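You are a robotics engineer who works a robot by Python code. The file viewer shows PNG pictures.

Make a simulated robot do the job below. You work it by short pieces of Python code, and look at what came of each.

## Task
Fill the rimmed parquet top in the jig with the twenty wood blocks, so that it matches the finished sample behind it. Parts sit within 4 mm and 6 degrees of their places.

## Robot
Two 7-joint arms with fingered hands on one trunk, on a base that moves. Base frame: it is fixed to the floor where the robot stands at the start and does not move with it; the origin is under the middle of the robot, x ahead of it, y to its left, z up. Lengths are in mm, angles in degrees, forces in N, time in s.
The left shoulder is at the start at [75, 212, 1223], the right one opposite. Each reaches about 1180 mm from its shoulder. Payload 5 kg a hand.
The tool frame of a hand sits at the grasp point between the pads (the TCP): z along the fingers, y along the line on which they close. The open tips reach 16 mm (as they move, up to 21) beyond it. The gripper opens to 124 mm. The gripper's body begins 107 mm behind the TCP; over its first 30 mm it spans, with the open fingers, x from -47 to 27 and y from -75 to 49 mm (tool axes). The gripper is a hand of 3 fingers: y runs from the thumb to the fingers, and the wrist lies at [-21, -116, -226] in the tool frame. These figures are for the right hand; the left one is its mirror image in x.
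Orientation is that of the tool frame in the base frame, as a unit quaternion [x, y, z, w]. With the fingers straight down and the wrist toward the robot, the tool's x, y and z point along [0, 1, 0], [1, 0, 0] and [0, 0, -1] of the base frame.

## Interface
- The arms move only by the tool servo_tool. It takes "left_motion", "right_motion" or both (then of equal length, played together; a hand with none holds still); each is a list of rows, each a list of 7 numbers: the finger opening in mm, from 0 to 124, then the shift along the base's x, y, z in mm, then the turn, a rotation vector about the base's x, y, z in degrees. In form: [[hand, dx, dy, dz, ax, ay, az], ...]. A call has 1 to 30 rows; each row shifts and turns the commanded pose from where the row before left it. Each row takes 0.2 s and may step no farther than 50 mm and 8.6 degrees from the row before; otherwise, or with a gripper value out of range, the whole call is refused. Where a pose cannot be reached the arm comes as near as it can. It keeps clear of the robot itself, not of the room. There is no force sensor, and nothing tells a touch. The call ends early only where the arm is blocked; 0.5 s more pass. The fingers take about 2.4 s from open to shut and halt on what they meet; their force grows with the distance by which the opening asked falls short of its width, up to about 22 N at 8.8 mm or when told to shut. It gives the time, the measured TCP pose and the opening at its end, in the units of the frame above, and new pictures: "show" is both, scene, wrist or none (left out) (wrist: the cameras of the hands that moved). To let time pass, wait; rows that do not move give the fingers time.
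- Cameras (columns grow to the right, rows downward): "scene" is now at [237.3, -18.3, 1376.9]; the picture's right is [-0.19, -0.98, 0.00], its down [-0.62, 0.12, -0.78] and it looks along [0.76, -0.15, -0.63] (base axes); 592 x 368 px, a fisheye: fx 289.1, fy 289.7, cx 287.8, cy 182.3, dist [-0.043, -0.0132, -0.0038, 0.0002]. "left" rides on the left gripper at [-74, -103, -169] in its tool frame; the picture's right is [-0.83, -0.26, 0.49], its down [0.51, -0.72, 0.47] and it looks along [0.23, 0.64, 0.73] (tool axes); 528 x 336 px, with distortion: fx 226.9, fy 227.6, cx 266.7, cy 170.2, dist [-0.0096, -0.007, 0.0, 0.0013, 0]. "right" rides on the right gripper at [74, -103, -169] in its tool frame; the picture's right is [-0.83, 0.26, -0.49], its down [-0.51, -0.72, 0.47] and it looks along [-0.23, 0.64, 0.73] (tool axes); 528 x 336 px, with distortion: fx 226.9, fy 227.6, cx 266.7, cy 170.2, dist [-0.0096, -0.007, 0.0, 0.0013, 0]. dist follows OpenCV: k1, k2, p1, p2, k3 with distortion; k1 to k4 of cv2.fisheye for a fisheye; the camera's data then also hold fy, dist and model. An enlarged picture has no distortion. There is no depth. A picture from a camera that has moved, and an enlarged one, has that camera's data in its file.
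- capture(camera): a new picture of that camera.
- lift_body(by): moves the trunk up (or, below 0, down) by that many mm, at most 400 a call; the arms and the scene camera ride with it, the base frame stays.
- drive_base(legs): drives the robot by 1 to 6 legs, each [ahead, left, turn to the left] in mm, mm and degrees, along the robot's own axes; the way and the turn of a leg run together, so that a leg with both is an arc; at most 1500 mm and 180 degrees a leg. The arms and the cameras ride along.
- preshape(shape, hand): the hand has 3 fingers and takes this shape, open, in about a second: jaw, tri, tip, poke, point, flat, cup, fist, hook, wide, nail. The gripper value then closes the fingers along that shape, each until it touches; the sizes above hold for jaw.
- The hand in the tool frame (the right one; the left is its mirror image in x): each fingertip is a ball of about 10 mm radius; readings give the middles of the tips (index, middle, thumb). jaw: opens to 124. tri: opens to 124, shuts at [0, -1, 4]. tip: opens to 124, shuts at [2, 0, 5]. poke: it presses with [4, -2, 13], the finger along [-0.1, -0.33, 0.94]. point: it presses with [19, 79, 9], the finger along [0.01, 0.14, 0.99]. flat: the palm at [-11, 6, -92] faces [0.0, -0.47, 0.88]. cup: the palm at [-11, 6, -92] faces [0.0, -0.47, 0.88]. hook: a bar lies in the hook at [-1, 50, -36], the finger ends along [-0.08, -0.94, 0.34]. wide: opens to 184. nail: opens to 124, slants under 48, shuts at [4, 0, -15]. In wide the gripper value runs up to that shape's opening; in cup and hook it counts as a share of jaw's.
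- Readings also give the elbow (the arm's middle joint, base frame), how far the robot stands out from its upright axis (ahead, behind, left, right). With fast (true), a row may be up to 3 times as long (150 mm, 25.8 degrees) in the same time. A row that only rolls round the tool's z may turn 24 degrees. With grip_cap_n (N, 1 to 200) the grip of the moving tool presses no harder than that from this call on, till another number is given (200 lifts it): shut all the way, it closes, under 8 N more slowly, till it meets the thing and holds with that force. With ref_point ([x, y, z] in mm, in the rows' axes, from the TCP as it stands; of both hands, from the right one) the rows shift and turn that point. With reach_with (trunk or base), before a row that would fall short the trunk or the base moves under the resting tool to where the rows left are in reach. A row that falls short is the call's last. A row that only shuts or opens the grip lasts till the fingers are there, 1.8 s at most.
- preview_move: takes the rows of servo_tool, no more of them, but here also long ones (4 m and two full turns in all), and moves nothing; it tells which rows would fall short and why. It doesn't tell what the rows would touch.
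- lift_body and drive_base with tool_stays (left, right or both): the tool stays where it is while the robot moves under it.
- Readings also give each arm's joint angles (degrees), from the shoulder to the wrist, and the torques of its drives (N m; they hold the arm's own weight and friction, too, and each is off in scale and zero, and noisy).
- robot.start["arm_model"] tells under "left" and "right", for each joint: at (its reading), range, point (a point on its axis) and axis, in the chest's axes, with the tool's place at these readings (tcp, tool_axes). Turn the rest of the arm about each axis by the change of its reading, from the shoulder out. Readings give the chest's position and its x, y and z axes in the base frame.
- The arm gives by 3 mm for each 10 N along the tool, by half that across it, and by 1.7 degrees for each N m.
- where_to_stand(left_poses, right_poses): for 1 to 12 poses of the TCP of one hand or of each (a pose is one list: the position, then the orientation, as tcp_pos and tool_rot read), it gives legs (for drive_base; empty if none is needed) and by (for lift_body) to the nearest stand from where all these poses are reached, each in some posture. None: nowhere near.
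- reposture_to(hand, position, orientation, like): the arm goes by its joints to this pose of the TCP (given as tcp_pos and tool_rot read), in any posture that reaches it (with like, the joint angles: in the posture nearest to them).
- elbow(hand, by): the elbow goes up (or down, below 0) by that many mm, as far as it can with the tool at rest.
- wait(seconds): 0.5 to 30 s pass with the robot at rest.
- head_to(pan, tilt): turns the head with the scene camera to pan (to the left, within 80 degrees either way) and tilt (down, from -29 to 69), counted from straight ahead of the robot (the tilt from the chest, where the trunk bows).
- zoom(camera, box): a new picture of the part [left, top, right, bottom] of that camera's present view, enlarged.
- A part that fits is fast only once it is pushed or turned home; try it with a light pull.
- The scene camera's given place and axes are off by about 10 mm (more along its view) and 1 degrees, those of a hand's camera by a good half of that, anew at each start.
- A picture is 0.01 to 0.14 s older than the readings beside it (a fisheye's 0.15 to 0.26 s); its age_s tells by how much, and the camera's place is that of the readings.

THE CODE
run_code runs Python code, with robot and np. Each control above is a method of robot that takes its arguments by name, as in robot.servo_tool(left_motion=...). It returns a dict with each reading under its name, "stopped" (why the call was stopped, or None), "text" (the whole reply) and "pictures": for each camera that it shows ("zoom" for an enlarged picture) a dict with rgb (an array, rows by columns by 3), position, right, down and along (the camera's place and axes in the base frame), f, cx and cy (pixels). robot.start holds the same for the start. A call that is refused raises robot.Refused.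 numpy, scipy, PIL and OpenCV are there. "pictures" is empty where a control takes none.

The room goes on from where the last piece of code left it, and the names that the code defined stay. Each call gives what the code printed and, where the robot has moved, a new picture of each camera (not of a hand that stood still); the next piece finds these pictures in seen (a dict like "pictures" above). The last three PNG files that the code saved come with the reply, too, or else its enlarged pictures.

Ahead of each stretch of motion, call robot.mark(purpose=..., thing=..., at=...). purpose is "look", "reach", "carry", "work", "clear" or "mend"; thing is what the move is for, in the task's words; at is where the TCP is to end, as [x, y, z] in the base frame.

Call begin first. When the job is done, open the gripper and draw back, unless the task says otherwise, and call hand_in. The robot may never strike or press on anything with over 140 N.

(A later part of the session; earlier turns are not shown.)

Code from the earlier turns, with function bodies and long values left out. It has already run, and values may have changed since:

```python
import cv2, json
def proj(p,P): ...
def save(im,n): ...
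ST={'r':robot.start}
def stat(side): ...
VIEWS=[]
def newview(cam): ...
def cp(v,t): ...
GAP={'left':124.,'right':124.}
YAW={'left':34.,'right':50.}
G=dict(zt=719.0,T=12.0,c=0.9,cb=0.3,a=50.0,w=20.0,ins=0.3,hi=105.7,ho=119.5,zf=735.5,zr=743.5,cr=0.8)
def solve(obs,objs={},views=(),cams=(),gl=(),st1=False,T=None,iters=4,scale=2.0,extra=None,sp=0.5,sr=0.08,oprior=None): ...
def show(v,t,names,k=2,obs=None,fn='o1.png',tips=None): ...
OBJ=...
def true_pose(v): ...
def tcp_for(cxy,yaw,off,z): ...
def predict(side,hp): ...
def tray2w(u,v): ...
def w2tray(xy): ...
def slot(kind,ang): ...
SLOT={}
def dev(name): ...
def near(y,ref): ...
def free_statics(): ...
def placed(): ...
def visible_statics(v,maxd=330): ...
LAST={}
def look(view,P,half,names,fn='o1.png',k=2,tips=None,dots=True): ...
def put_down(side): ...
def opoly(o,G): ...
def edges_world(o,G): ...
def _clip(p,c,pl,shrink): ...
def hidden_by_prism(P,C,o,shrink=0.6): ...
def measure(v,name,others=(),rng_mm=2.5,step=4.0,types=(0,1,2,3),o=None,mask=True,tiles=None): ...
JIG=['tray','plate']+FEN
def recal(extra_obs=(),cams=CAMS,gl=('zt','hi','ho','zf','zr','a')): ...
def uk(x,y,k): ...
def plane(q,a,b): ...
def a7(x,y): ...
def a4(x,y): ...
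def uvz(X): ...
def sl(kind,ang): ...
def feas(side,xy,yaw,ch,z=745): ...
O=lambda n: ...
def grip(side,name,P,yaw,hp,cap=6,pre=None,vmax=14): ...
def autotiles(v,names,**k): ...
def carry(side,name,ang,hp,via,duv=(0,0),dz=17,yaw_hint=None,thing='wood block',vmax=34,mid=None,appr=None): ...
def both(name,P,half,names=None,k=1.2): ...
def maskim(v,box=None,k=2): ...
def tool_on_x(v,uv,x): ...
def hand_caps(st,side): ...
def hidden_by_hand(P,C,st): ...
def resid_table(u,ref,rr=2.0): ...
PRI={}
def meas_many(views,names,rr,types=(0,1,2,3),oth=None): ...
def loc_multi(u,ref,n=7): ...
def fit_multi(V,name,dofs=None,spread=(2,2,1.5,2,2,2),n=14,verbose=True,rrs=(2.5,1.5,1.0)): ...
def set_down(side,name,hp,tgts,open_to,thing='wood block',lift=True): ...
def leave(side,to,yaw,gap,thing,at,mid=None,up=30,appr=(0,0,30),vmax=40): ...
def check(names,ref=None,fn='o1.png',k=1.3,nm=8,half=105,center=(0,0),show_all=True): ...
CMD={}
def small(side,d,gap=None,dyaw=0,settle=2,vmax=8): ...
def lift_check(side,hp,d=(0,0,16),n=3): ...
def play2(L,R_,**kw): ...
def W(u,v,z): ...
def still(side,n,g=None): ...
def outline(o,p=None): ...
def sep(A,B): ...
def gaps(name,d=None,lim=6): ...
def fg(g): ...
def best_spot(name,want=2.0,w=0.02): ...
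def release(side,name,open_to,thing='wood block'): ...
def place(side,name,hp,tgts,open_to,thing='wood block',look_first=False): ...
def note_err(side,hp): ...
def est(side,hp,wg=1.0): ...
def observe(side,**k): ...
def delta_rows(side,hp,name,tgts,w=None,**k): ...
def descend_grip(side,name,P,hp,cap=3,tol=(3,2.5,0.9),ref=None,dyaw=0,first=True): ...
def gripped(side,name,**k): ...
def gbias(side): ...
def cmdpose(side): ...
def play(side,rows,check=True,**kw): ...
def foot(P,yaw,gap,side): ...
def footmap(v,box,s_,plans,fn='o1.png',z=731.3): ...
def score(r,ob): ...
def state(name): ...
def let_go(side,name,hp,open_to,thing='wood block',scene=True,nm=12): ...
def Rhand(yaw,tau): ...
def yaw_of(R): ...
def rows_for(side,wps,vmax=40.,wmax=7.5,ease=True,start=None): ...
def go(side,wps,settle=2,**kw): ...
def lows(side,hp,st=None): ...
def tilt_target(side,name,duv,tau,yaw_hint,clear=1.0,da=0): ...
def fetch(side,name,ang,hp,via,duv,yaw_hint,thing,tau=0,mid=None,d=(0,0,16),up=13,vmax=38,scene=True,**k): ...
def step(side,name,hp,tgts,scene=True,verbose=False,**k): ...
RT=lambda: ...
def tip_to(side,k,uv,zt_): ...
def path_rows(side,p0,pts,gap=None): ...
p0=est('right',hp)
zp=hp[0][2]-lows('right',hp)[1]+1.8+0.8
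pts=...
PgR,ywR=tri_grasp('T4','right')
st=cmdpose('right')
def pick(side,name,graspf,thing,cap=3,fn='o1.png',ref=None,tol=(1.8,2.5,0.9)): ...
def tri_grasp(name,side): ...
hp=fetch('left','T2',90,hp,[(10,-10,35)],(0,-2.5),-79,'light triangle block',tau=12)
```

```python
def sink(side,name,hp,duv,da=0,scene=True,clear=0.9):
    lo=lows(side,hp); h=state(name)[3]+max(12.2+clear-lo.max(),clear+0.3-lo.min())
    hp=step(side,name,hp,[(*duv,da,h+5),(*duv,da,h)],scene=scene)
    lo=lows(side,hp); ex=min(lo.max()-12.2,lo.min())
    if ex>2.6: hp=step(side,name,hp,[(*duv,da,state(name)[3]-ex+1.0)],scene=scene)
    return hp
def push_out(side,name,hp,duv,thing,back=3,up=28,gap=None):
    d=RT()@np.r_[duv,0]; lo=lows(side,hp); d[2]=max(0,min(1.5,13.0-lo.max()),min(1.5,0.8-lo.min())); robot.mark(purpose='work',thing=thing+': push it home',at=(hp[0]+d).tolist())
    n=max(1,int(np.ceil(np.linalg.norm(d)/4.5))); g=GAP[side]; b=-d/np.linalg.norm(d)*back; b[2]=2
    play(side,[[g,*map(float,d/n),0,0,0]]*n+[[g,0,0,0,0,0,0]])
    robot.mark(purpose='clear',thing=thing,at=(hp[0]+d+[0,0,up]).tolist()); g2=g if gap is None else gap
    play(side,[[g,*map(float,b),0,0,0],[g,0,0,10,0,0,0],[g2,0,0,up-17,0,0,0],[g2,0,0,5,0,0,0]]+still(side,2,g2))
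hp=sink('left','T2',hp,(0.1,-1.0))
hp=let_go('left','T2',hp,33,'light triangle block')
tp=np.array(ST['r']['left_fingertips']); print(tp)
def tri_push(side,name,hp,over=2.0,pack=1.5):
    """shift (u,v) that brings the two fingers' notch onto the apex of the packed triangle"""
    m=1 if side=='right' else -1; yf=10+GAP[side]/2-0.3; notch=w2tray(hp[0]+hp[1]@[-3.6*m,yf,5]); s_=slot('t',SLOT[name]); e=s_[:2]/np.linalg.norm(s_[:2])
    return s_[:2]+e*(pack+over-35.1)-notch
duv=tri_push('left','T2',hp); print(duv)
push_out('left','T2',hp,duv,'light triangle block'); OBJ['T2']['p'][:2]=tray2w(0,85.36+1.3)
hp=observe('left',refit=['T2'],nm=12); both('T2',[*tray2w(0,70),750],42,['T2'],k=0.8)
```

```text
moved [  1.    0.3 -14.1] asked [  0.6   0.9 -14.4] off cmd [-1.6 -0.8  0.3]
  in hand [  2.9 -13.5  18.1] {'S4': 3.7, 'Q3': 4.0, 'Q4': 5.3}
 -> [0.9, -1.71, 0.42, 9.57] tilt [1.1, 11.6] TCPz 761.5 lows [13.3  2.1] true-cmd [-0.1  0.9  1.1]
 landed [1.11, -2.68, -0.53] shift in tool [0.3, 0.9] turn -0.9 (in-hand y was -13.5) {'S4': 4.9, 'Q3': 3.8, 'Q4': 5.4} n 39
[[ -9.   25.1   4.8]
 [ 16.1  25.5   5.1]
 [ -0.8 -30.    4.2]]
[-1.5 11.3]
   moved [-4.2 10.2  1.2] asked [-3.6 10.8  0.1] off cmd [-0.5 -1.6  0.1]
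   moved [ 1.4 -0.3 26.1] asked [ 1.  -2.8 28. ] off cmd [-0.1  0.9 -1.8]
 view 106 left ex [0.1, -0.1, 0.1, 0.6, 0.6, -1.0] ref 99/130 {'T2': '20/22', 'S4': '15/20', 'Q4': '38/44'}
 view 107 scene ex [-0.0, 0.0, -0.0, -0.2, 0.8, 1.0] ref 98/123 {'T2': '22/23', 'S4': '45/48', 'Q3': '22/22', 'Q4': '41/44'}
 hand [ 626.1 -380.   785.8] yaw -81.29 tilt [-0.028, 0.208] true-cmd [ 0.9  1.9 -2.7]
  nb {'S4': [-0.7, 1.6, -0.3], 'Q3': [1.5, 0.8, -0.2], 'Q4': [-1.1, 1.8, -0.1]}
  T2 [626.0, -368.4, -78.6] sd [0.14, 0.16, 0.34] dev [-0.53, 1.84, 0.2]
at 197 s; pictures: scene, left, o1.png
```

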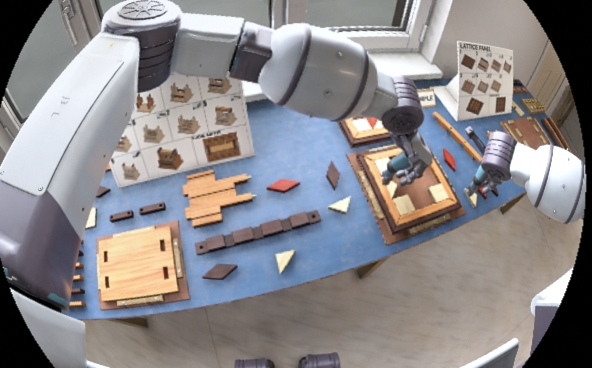

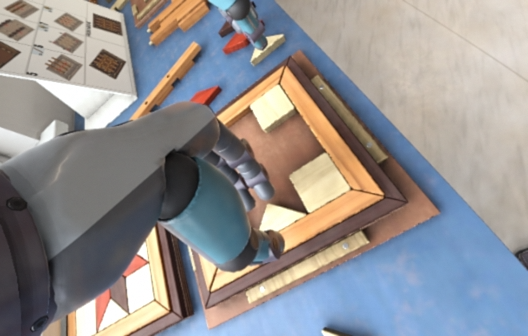

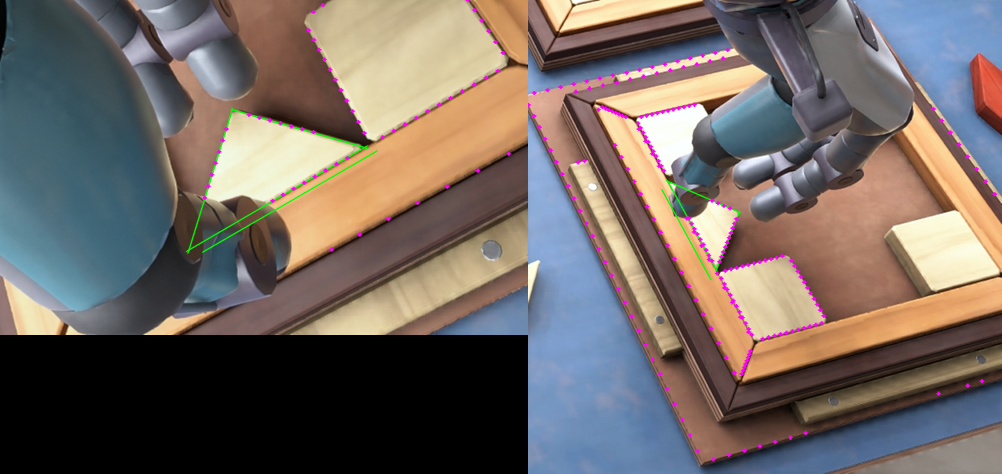

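```python
def dia_grasp(name,side,hint=None):
    o=OBJ[name]['p']; m=1 if side=='right' else -1; yw=o[2]+67.5*m; hint=YAW[side] if hint is None else hint; yw+=180*np.round((hint-yw)/180)
    return tcp_for(o[:2],yw,(4.4*m,-0.7),G['zt']+17.8),yw
PgL,ywL=dia_grasp('D4','left',30); robot.mark(purpose='reach',thing='dark diamond block',at=PgL.tolist())
st=cmdpose('left')
go('left',[(W(560,-380,822),-72,46),(W(600,0,825),-25,46),(PgL+[-45,-35,80],ywL,46),(PgL+[0,0,32],ywL,46)],start=st,vmax=45); stat('left')
def refit_all(V=None,names=None,k=1.5,fn='o1.png',nm=4):
    if V is None:
        s=newview('scene'); autotiles(s,['tray','plate']+placed(),maxn=12); V=[s]
        st=[n for n in visible_statics(s,2000) if np.linalg.norm(OBJ[n]['p'][:2]-OBJ['tray']['p'][:2])<330]; autotiles(s,st,maxn=4)
    else: st=[]
    obr=[o for u in V for o in loc_multi(u,JIG[1:]+st)]; old=OBJ['tray']['p'].copy()
    for rr in(1.5,0.9):
        obt=meas_many(V,['tray'],rr); r,sd=solve(obr+obt,{'tray':[0,1,2]},views=[u['id'] for u in V],sp=1,sr=.15,iters=3)
    print('tray moved',(RT()[:2,:2].T@(OBJ['tray']['p'][:2]-old[:2])).round(2).tolist(),'%.2f deg'%(OBJ['tray']['p'][2]-old[2]),'score %.0f/%d'%(score(r,obr+obt),len(r)))
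    ob=[]
    for n in names or placed():
        PRI[n]=(OBJ[n]['p'].copy(),np.array([1,1,1.5,1,2,2])); o=fit_multi(V,n,n=nm,verbose=False,spread=(.8,.8,.8,0,0,0),rrs=(1.5,1.0)); PRI.clear(); ob+=o
    print({n:dev(n).round(1).tolist() for n in names or placed()}); LAST.update(S=V[0],ob=ob)
    if fn: look(V[0],[*tray2w(0,0),745],100,names or placed(),fn,k=k,dots=False)
refit_all(k=1.3)
```

```text
moved [ 55.9 838.2 -18.7] asked [ 54.8 838.1 -19.2] off cmd [ 0.9  1.  -1.3]
left p [681.  457.3 768. ] yaw 30.25 z [0.004, 0.002, -1.0] gap 45.2 jaw tips [[-8.8, 32.9, 5.9], [15.9, 31.9, 4.9], [0.3, -34.6, 3.5]] q [106.7, 85.0, -107.8, 115.4, 33.3, -54.0, 86.4] elb [226.4, 606.5, 1193.7] t 202.0
tray moved [-0.23, 0.71] -0.08 deg score 301/338
{'S1': [1.1, 0.2, 0.0], 'S2': [-0.5, 0.9, 0.2], 'S3': [0.2, -0.8, -0.0], 'S4': [-0.7, 0.9, -0.1], 'T2': [-0.6, 1.1, 0.2], 'Q1': [1.6, -1.5, -0.1], 'Q2': [0.1, -1.4, -0.0], 'Q3': [1.4, -0.1, -0.1], 'Q4': [-1.1, 1.1, 0.1]}
at 202 s; pictures: scene, left, o1.png
```

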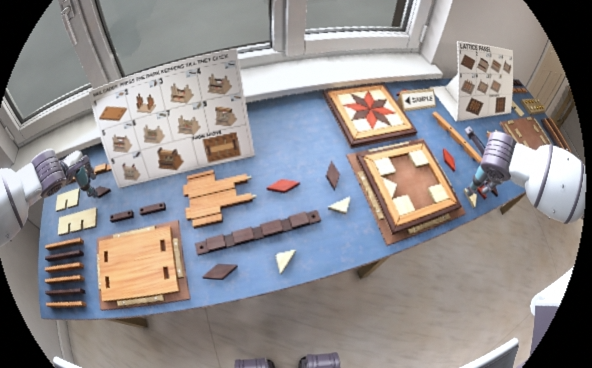

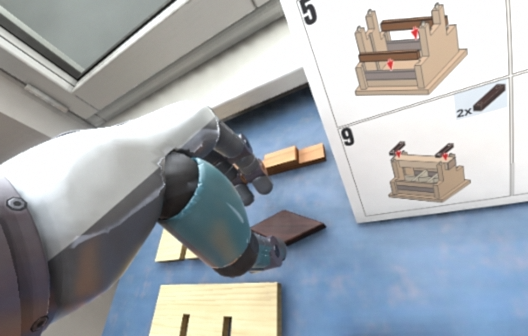

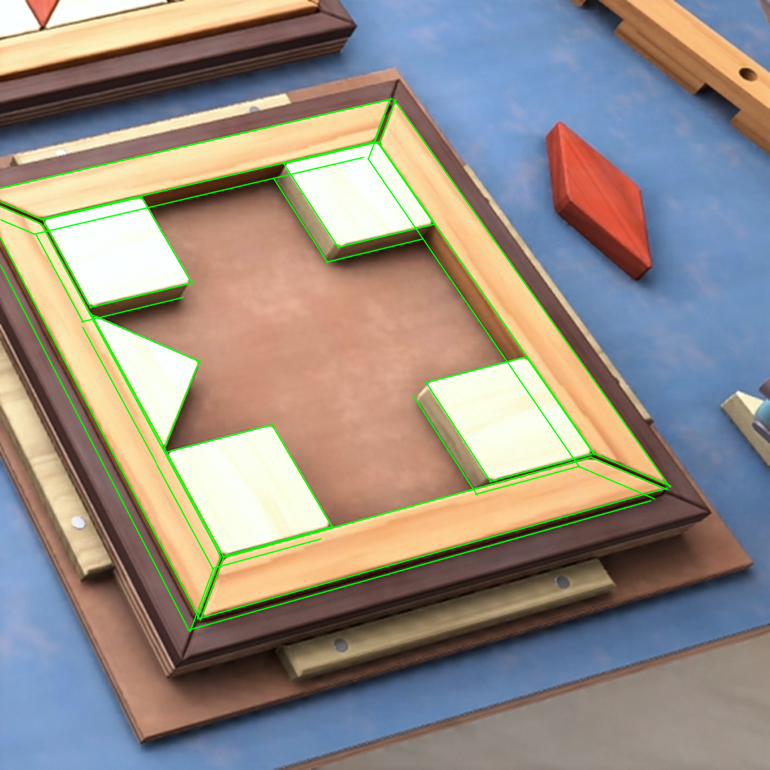

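```python
o2=open('lib11.py').read().replace("def observe(","def _obs(")
o2=o2.replace("    ob=obr+obm; r,sd=solve(ob,fr,","    fr2=dict(fr)\n    if sum(x[1]=='tray' for x in obr)>25: fr2['tray']=[0,1,2]; PRI['tray']=(OBJ['tray']['p'].copy(),np.array([.25,.25,.06,1,1,1]))\n    ob=obr+obm; r,sd=solve(ob,fr2,").replace("keep=True","keep=False")
o2=o2.replace("print('  in hand',HELD[side][1],fg(gaps(name)) if name in SLOT else '')","print('  in hand',HELD[side][1],fg(gaps(name)) if name in SLOT else '')")
exec(o2)
hp=pick('right','T4',tri_grasp,'light triangle block',fn='o2.png')
hp=fetch('right','T4',180,hp,[(0,10,38)],(2.5,0),11,'light triangle block',tau=12); both('T4',[*tray2w(-70,0),750],42,['T4'],k=0.8)
```

```text
hover err [ 2.1  1.2 31.5] dyaw 0.0 n 30 ex [ 0.3  0.2 -0.3]
   moved [ -2.8  -1.1 -32.6] asked [ -0.7  -0.4 -31.6] off cmd [ 0.9  1.5 -2. ]
 down err [-0.2 -0.4  1. ] reading z 17.1 vision z 16.8
   moved [ 1.  -0.6  0.6] asked [ 0.1 -0.3  0.8] off cmd [ 1.8  1.2 -2.2]
right p [ 584.6 -663.7  737. ] yaw -77.14 z [-0.002, 0.004, -1.0] gap 23.1 jaw tips [[9.4, 20.7, 5.0], [-15.9, 21.3, 4.1], [1.5, -21.8, 3.8]] q [93.3, 85.7, -99.1, 118.4, 37.0, -80.8, 126.5] elb [219.4, -765.4, 1187.0] t 205.9
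   T4 score 15.7/17 [578.74, -650.8, -78.12] sd [0.13, 0.21, 0.53]
 view 111 ['R3', 'D3', 'R2'] 110 ex [0.7, 0.9, 0.7] hand [ 585.5 -662.9  737.6] in hand [ -3.9 -13.2  18.4] angle -1.0
to [ 577.3 -461.9  761.8] 12.1 h 9.5
   moved [-0.4  1.3 17.8] asked [ 0.  0. 16.] off cmd [ 1.4  2.5 -0.4]
 gap 23.1 -> 23.0
   moved [ -3.3 200.7  19.9] asked [ -6.9 201.7  20.9] off cmd [ 5.   1.5 -1.4]
right p [ 580.9 -461.7  774.7] yaw 12.19 z [-0.204, -0.05, -0.978] gap 22.8 jaw tips [[9.4, 20.7, 5.0], [-15.9, 21.3, 4.1], [0.3, -21.9, 3.8]] q [95.7, 86.3, -96.6, 128.4, 51.1, -49.0, 43.9] elb [217.0, -765.4, 1193.2] t 210.7
 view 112 right ex [-0.0, -0.1, 0.0, 0.6, 0.3, 0.4] ref 192/216 {'T4': '16/19', 'S2': '36/41', 'Q4': '37/44'}
 view 113 scene ex [-0.0, 0.0, 0.0, 0.1, -0.0, 0.3] ref 179/203 {'T4': '14/22', 'S2': '44/48', 'Q2': '9/9', 'Q4': '41/44'}
 hand [ 581.7 -461.4  775.2] yaw 12.23 tilt [-0.203, -0.05] true-cmd [ 5.8  1.8 -0.9]
  nb {'S2': [-0.4, 1.1, 0.2], 'Q2': [-0.1, -1.1, 0.1], 'Q4': [-1.1, 1.2, 0.1]}
  T4 [565.1, -468.4, 10.2, 759.7, -1.3, 11.7] sd [0.27, 0.28, 0.53, 0.46, 0.8, 0.85] dev [5.91, 0.32, -0.88] over floor 22.6
  in hand [ -3.2 -14.   18.9] {'Q2': 4.7, 'Q4': 4.2}
 lows [26.6 16.2]
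at 211 s; pictures: scene, right, o2.png, o1.png
```

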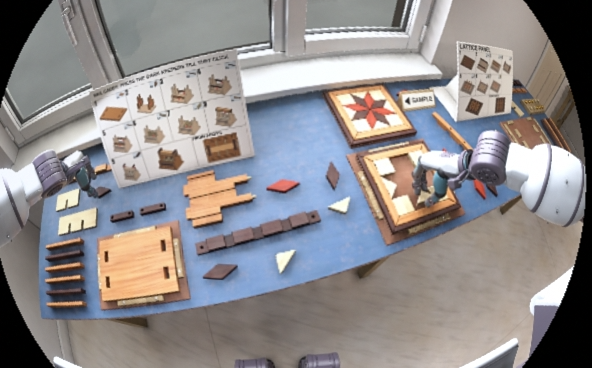

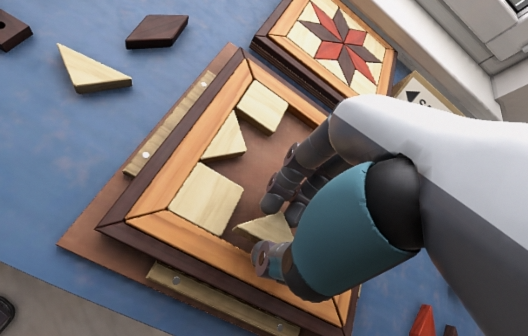

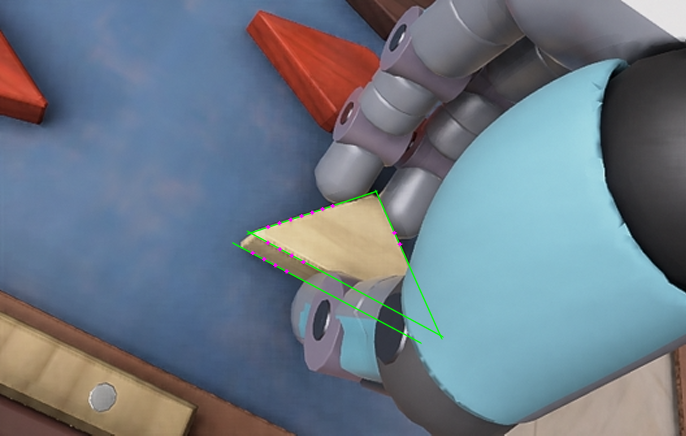

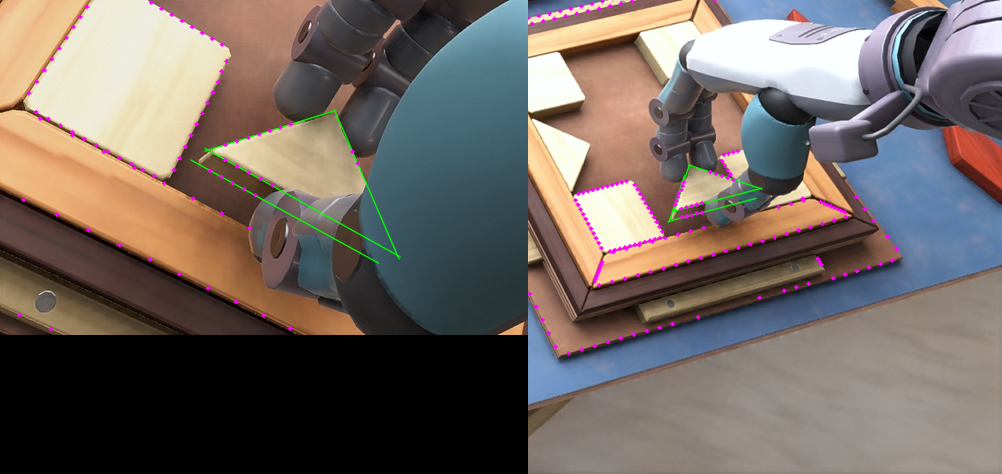

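```python
def finish_tri(side,name,hp,duv,scene=True):
    hp=sink(side,name,hp,duv,scene=scene)
    g=gaps(name); assert min(list(g.values())+[9])>0.2,g
    hp=let_go(side,name,hp,33,'light triangle block',scene=scene)
    assert min(list(gaps(name).values())+[9])>-0.5
    duv=tri_push(side,name,hp,over=1.7,pack=1.3); print(' push',duv); assert np.linalg.norm(duv)<17
    push_out(side,name,hp,duv,'light triangle block'); s_=slot('t',SLOT[name]); OBJ[name]['p'][:2]=tray2w(*(s_[:2]*(1+1.1/85.4)))
    return observe(side,refit=[name],nm=12,scene=scene)
hp=finish_tri('right','T4',hp,(4.2,0.1)); both('T4',[*tray2w(-70,0),750],42,['T4'],k=0.8)
```

```text
moved [ -3.5  -1.7 -12.1] asked [ -1.7  -0.3 -13.5] off cmd [3.3 0.1 0. ]
  in hand [ -1.6 -12.5  17.7] {'S2': 5.0, 'Q2': 3.9, 'Q4': 5.2}
 -> [3.86, -0.66, 0.52, 10.26] tilt [-0.6, 11.9] TCPz 762.1 lows [13.5  3.1] true-cmd [ 4.3 -1.1 -0.4]
 landed [4.28, 0.21, -0.25] shift in tool [0.9, 0.4] turn -0.8 (in-hand y was -12.5) {'S2': 5.4, 'Q2': 4.9, 'Q4': 4.3} n 66
 push [-12.3   1.5]
   moved [-11.7   0.1  -0.6] asked [-12.3  -0.9   0. ] off cmd [ 3.9  0.9 -0.4]
   moved [ 3.5  0.2 28.5] asked [ 3.   0.2 28. ] off cmd [4.4 0.9 0.1]
 view 118 right ex [-0.0, -0.1, 0.0, -0.2, -0.9, 0.7] ref 186/210 {'T4': '28/28', 'S2': '24/27', 'Q2': '3/3', 'Q4': '40/44'}
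 view 119 scene ex [-0.0, 0.0, 0.0, 0.2, 0.1, 0.2] ref 178/202 {'T4': '35/36', 'S2': '40/44', 'Q2': '17/21', 'Q4': '40/44'}
 hand [ 569.4 -464.2  791.6] yaw 13.34 tilt [-0.202, -0.05] true-cmd [ 4.6 -0.   1. ]
  nb {'S2': [-0.3, 1.0, 0.1], 'Q2': [-0.0, -1.6, -0.1], 'Q4': [-1.0, 1.2, 0.0]}
  T4 [558.8, -466.7, 12.4] sd [0.12, 0.12, 0.25] dev [0.02, 3.23, 1.29]
at 216 s; pictures: scene, right, o1.png
```

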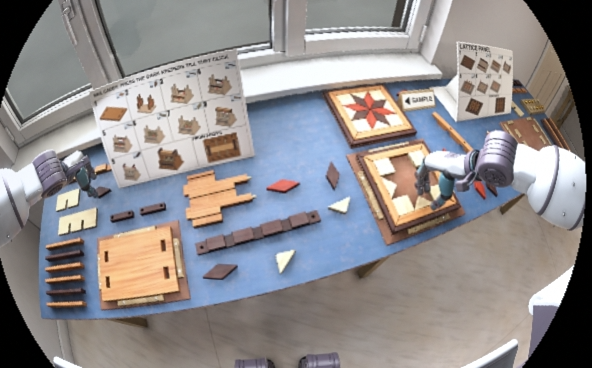

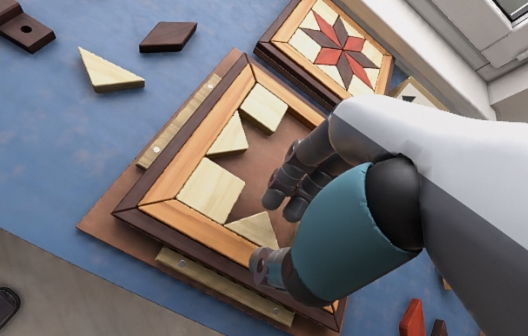

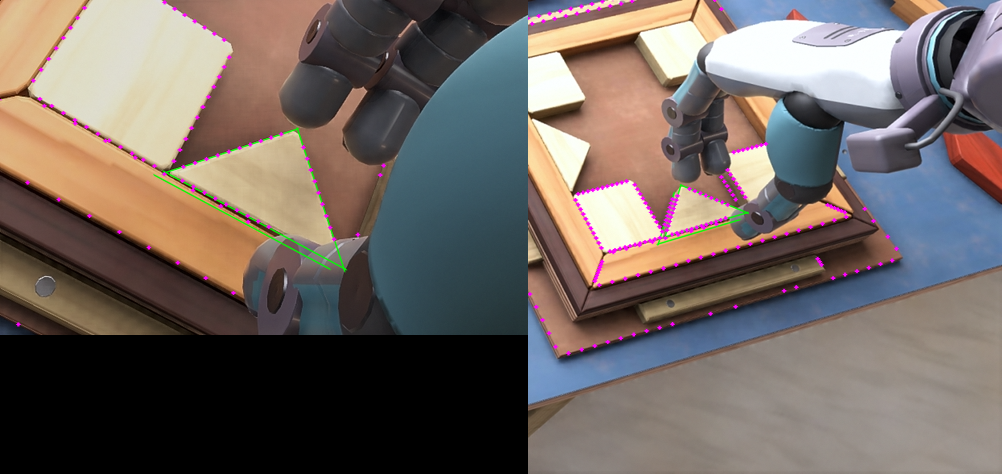

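```python
v=VIEWS[116]; s=VIEWS[117]; print(v['cam'],v['e0'],v['st']['right_fingertips'],v['st']['right_finger_gap'])
keep=OBJ['T4']['p'].copy(); OBJ['T4']['p'][:3]=[*tray2w(-85.36+4.28,0.21),OBJ['tray']['p'][2]-0.25]
tp=true_pose(v); print([w2tray(tp[0]+tp[1]@np.array(x)).round(1).tolist() for x in v['st']['right_fingertips']])
def draw_tips2(im,q,hp,st,side,k):
    for T,rad in zip(hp[0]+np.array(st[side+'_fingertips'])@hp[1].T,(9,9,10.8)):
        d=T-q['position']; d/=np.linalg.norm(d); a=np.cross(d,[0,0,1]);a/=np.linalg.norm(a);b=np.cross(d,a)
        C=[T+rad*(np.cos(t)*a+np.sin(t)*b) for t in np.linspace(0,2*np.pi,40)]
        cv2.polylines(im,[np.round(((proj(q,C)+.5)*k-.5)*16).astype(np.int32)],True,(255,255,0),1,cv2.LINE_AA,4)
ims=[]
for u in(v,s):
    P_=np.r_[tray2w(-52,0),748]; best=min(u['tiles'],key=lambda t:np.linalg.norm(proj(cp(u,t),P_)[0]-np.array(t['rgb'].shape[1::-1])/2)/t['f'])
    k=1.6 if u is v else 3.5; im=show(u,best,['T4'],k=k,fn=None); draw_tips2(im,cp(u,best),tp,v['st'],'right',k); c=(proj(cp(u,best),P_)[0]*k).astype(int)
    im=np.pad(im,((300,300),(300,300),(0,0))); ims.append(im[c[1]+50:c[1]+550,c[0]+20:c[0]+580])
save(np.hstack(ims),'o1.png'); OBJ['T4']['p'][:]=keep
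```

```text
right [-0.  -0.  -0.   1.  -1.  -0.5] [[10.0, 26.4, 5.1], [-15.0, 27.2, 4.6], [0.1, -26.7, 4.0]] 32.1
[[-41.3, 12.1], [-39.6, -12.8], [-92.6, 0.6]]
at 216 s; pictures: o1.png
```

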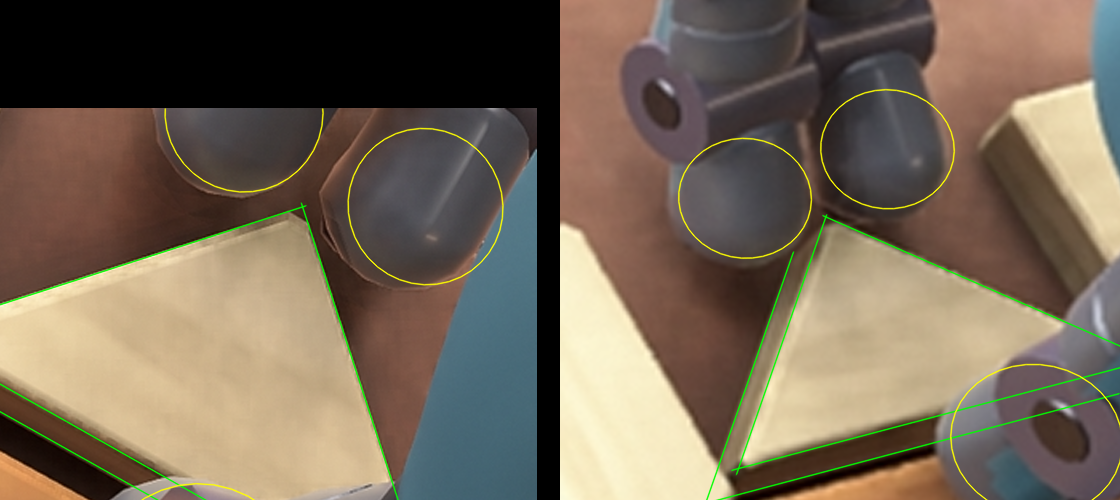

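```python
import inspect
import dis
refit_all(k=3)
stat('right'); stat('left')
print(sorted(OBJ.keys()))
print(SLOT)
```

```text
tray moved [-0.15, 0.37] -0.01 deg score 205/233
{'S1': [1.1, 0.2, -0.0], 'S2': [-0.4, 1.0, 0.1], 'S3': [0.4, -0.7, -0.1], 'S4': [-0.6, 0.8, -0.1], 'T2': [-0.6, 1.0, 0.2], 'T4': [0.0, 3.1, 1.2], 'Q1': [1.5, -1.6, 0.0], 'Q2': [0.0, -1.7, 0.1], 'Q3': [1.4, -0.2, -0.1], 'Q4': [-1.0, 1.0, 0.1]}
right p [ 569.2 -463.3  790.7] yaw 13.32 z [-0.204, -0.049, -0.978] gap 32.6 jaw tips [[10.0, 26.4, 5.1], [-15.5, 26.3, 4.7], [0.8, -27.5, 4.0]] q [95.1, 88.5, -94.8, 130.3, 53.0, -49.3, 41.2] elb [198.0, -766.2, 1198.8] t 215.8
left p [681.1 457.2 767.9] yaw 30.25 z [0.004, 0.002, -1.0] gap 45.2 jaw tips [[-8.8, 32.9, 5.9], [15.9, 31.9, 4.9], [0.3, -34.6, 3.5]] q [106.5, 84.9, -107.9, 115.2, 33.0, -53.9, 86.7] elb [222.9, 606.5, 1194.7] t 215.8
['D1', 'D2', 'D3', 'D4', 'F0', 'F1', 'F2', 'F3', 'Q1', 'Q1_0', 'Q2', 'Q2_0', 'Q3', 'Q3_0', 'Q4', 'Q4_0', 'R1', 'R2', 'R3', 'S1', 'S1_0', 'S1_00', 'S2', 'S2_0', 'S3', 'S3_0', 'S4', 'S4_0', 'T1', 'T2', 'T2_0', 'T3', 'T4', 'T4_0', 'plate', 'tray']
{'S3': -90, 'S2': 180, 'S4': 90, 'S1': 0, 'Q3': 45, 'Q1': 315, 'Q4': 135, 'Q2': 225, 'T2': 90, 'T4': 180}
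at 216 s; pictures: o1.png
```

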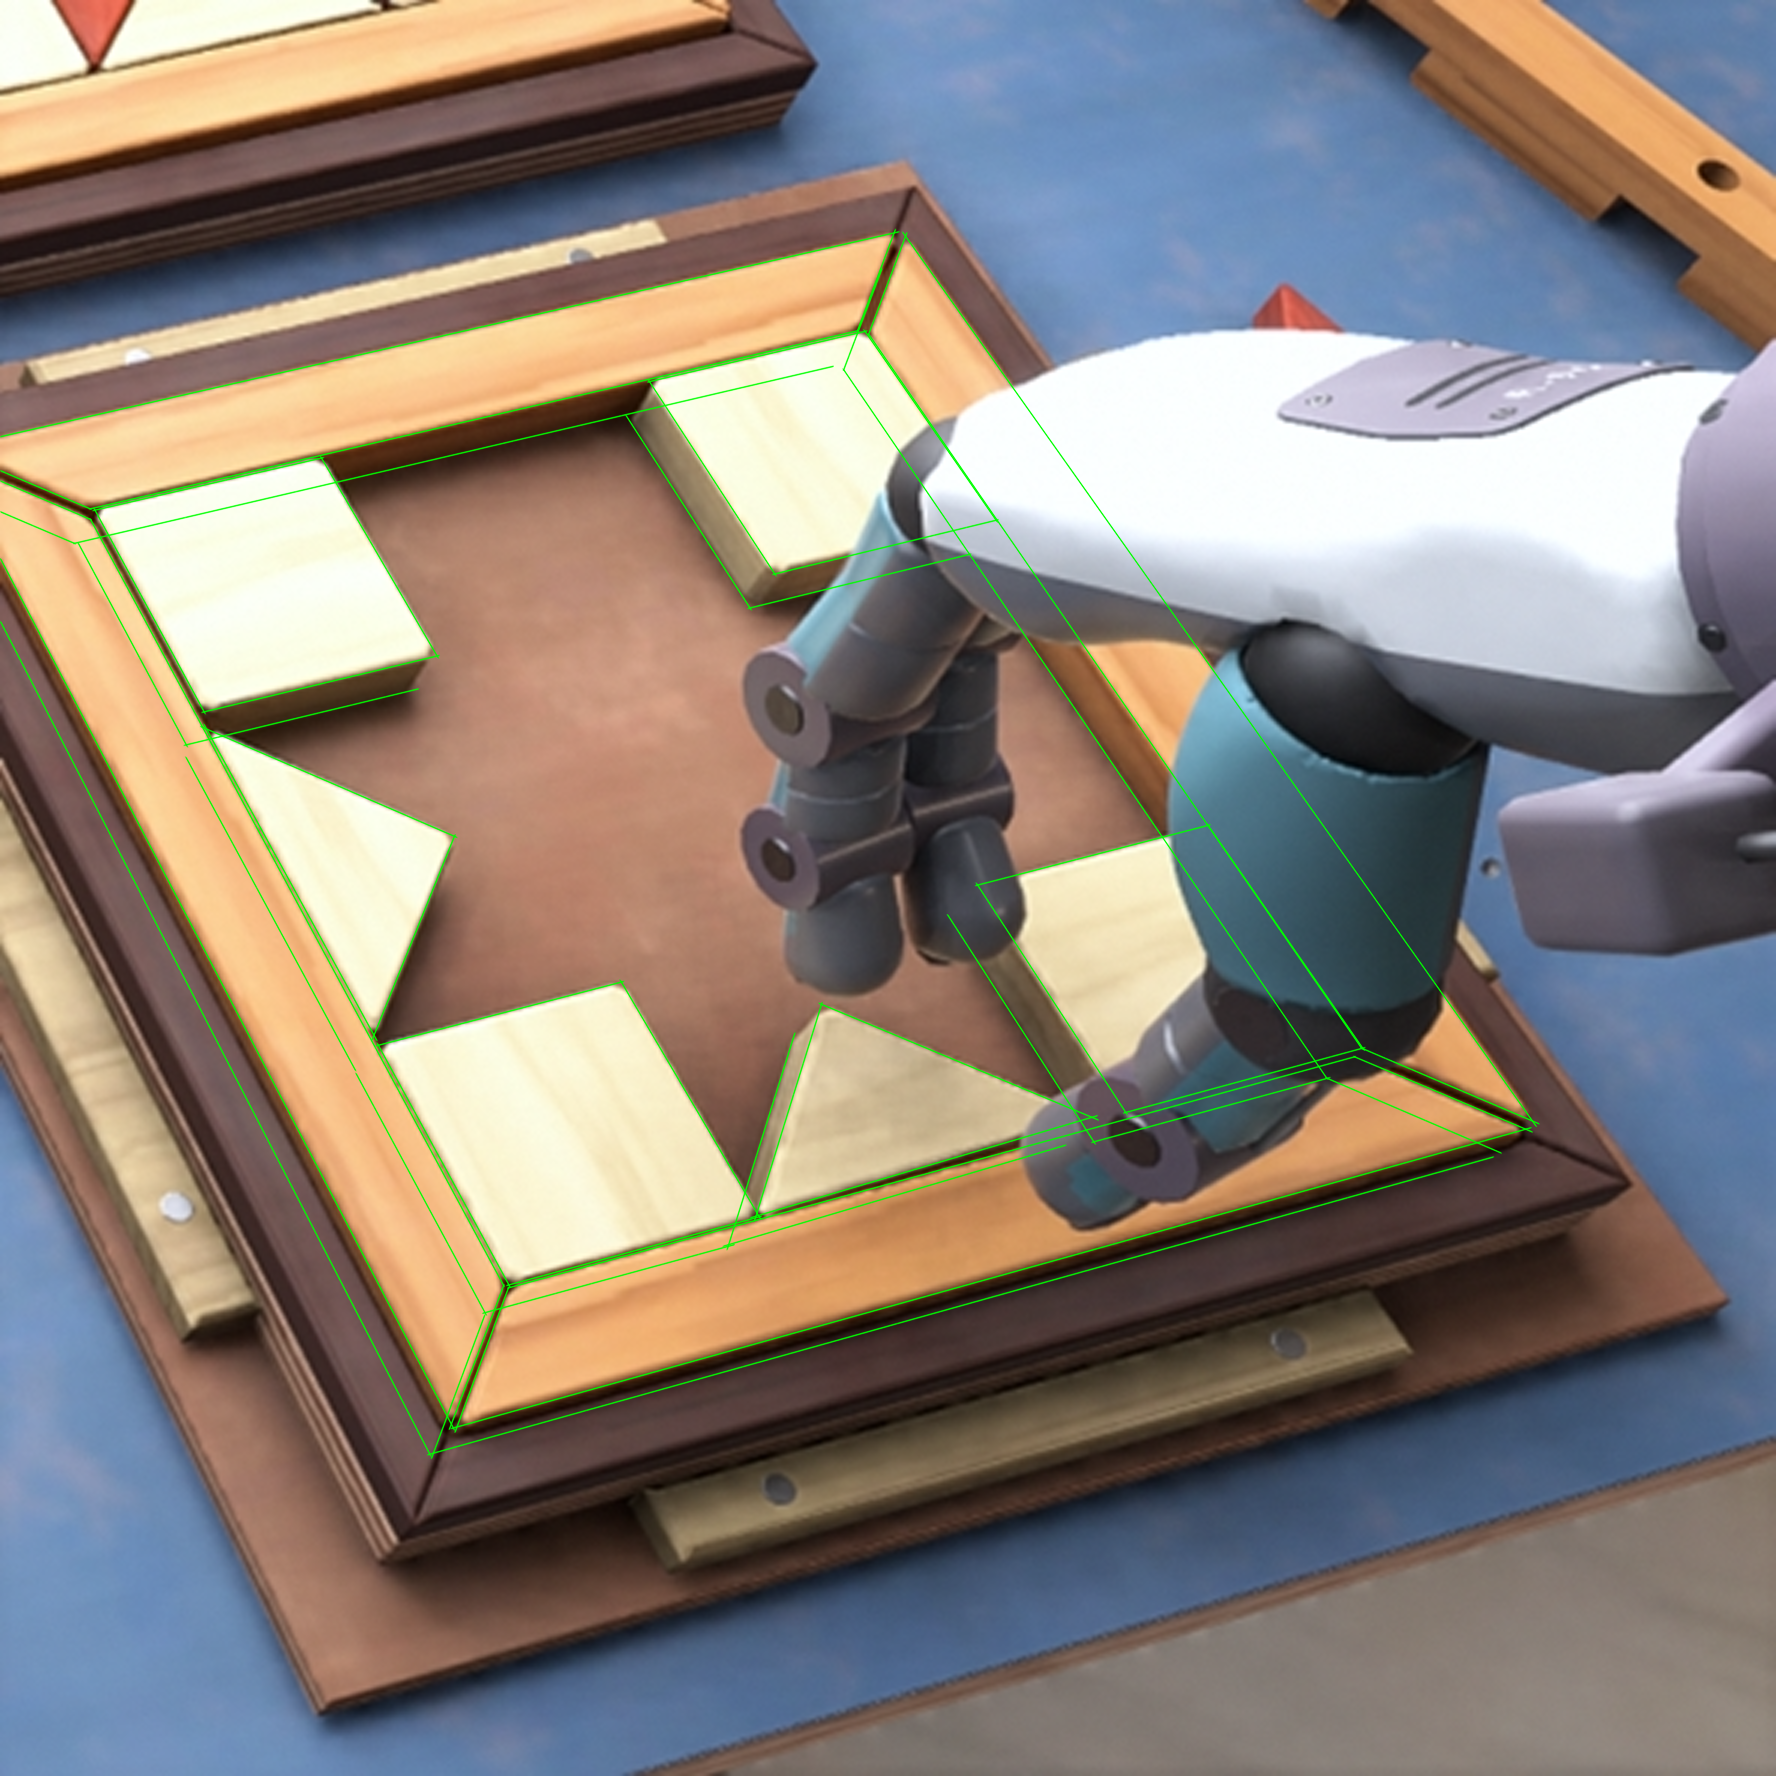

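```python
def tips_uv(side,hp):
    tp=np.array(ST['r'][side+'_fingertips'],float); w=hp[0]+tp@hp[1].T
    return np.array([[*w2tray(p),p[2]-G['zf']] for p in w])
hp=observe('right',refit=['T4'],verbose=True,nm=12)
print(tips_uv('right',hp).round(1),lows('right',hp),dev('T4'),fg(gaps('T4')))
print(slot('t',180),slot('d',22.5),slot('q',45))
print(hp[0]-CMD['right'],gbias('right'))
both('T4',[*tray2w(-60,0),750],55)
```

```text
view 121 right ex [-0.0, -0.1, 0.0, -0.2, -0.7, 0.7] ref 185/211 {'T4': '28/28', 'S2': '24/28', 'Q2': '3/3', 'Q4': '39/44'}
 view 122 scene ex [-0.0, 0.0, 0.0, 0.2, 0.1, 0.1] ref 179/203 {'T4': '35/36', 'S2': '39/44', 'Q2': '17/21', 'Q4': '40/44'}
 hand [ 569.4 -464.1  791.6] yaw 13.33 tilt [-0.202, -0.05] true-cmd [4.6 0.1 1. ]
  nb {'S2': [-0.3, 1.0, 0.1], 'Q2': [-0.0, -1.7, 0.0], 'Q4': [-1.0, 1.2, 0.1]}
  T4 [558.8, -466.6, 12.4] sd [0.12, 0.12, 0.25] dev [0.06, 3.22, 1.31] 
[[ -50.1   14.6   43.9]
 [ -49.1  -10.9   44.4]
 [-102.2    3.4   56.2]] [44.1 31.5] [0.1 3.2 1.3] {'S2': 0.6, 'Q4': 1.2}
[-85.4   0.  360. ] [42.7 17.7 22.5] [60.4 60.4  0. ]
[4.6 0.1 1. ] [ 1.8  1.1 -0.9]
at 216 s; pictures: o1.png
```

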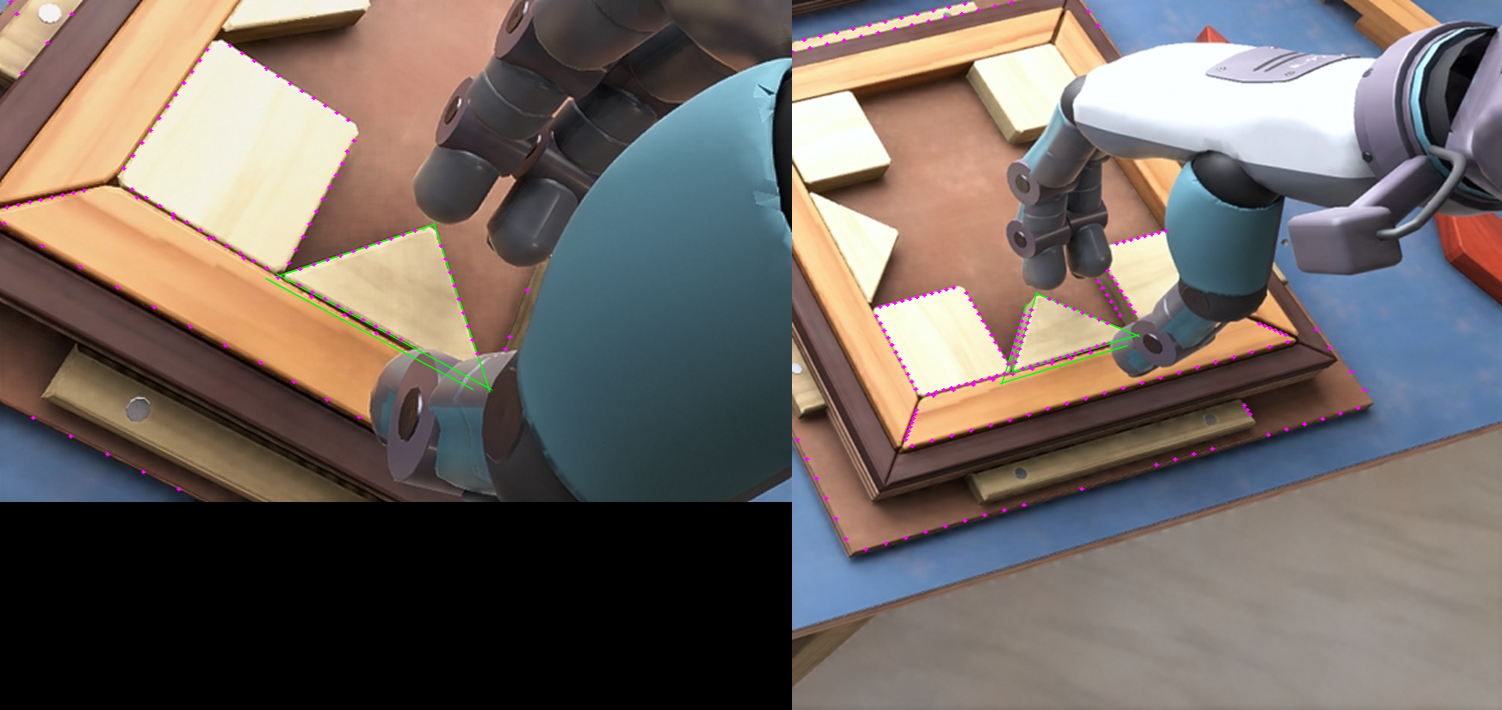

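```python
d1=RT()@np.array([6.0,0.5,0]); tgt=hp[0]+d1+[0,0,-28.8]
robot.mark(purpose='mend',thing='light triangle block: nudge it to the middle of its place',at=tgt.tolist())
g=GAP['right']
play('right',[[g,*map(float,d1*0.6),0,0,0][:3]+[-7.,0,0,0],[g,float(d1[0]*.4),float(d1[1]*.4),-9.,0,0,0],[g,0,0,-8.,0,0,0],[g,0,0,-4.8,0,0,0]]+still('right',2))
hp=observe('right',refit=['T4'],verbose=False,nm=12)
print(tips_uv('right',hp).round(1),lows('right',hp),dev('T4'),fg(gaps('T4')),hp[0]-CMD['right'])
both('T4',[*tray2w(-60,0),750],55)
```

```text
moved [  3.8   2.2 -29.8] asked [  5.8   1.6 -28.8] off cmd [ 2.4  1.4 -0.9]
[[-46.1  15.6  12.7]
 [-45.2  -9.9  13.1]
 [-98.2   4.4  25. ]] [12.9  0.2] [0.  3.2 1.3] {'S2': 0.8, 'Q4': 1.3} [ 2.5  0.2 -1.4]
at 217 s; pictures: scene, right, o1.png
```

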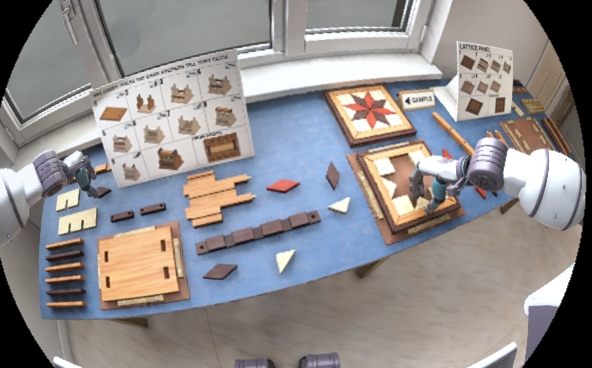

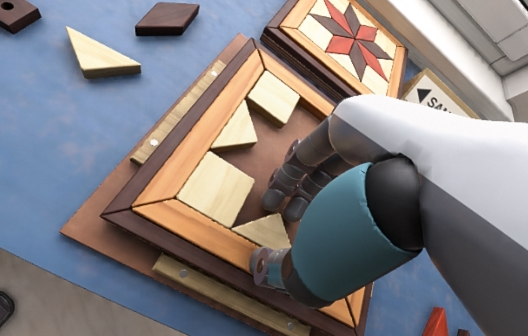

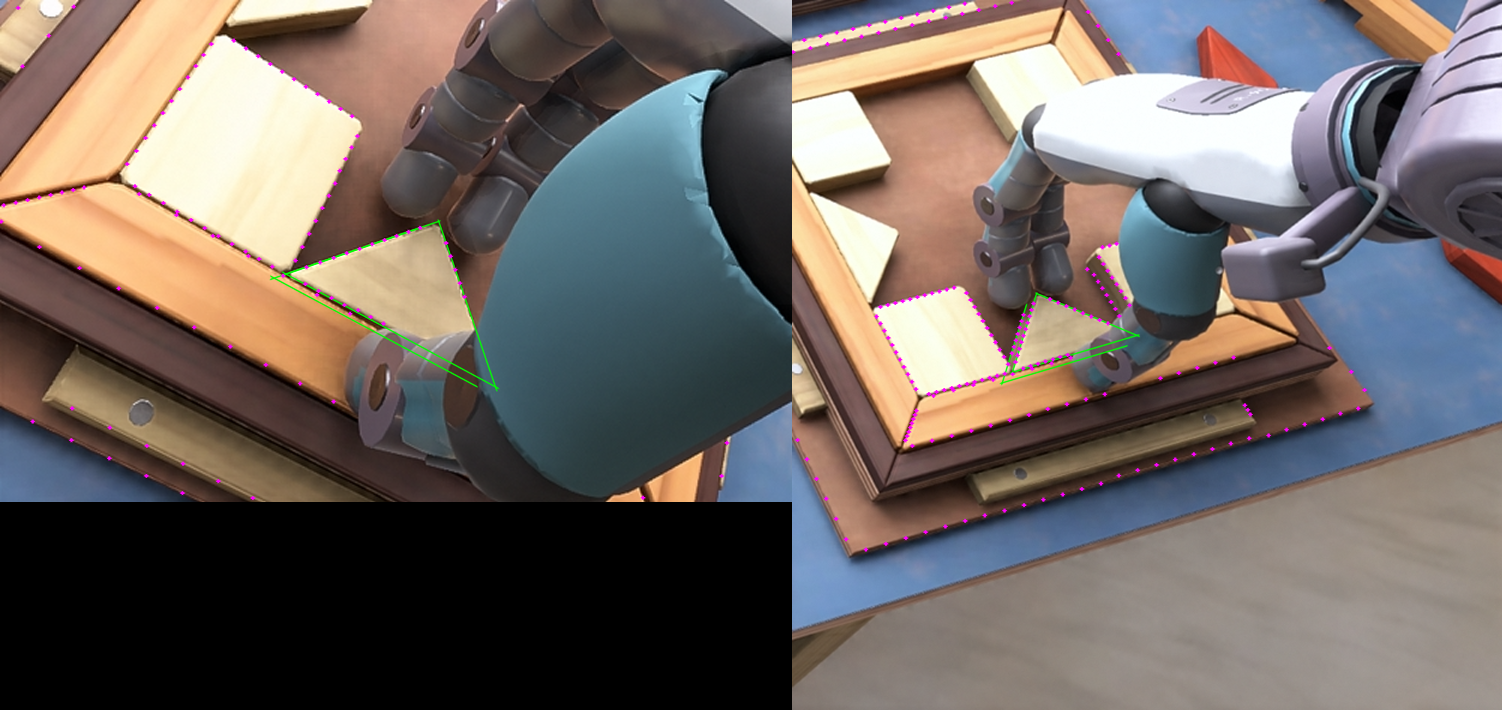

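```python
d=RT()@np.array([-5.2,-5.0,0]); d[2]=0.8
robot.mark(purpose='mend',thing='light triangle block: nudge it to the middle of its place',at=(hp[0]+d).tolist())
small('right',d,vmax=4)
hp=observe('right',refit=['T4'],verbose=False,nm=12)
print(tips_uv('right',hp).round(1),lows('right',hp),dev('T4'),fg(gaps('T4')),hp[0]-CMD['right'],ST['r']['right_fingertips'])
both('T4',[*tray2w(-60,0),750],55)
```

```text
moved [-3.5 -5.3  0.1] asked [-4.1 -5.9  0.8] off cmd [ 3.1  2.  -1.6]
[[ -50.5   12.8   13.2]
 [ -49.5  -12.7   13.6]
 [-102.6    1.6   25.6]] [13.5  0.8] [-1.  -0.7  0.1] {'S2': 0.3, 'Q2': 4.2, 'Q4': 5.2} [ 2.9  2.5 -1.7] [[10.0, 26.4, 5.1], [-15.5, 26.3, 4.7], [0.8, -27.5, 4.0]]
at 218 s; pictures: scene, right, o1.png
```

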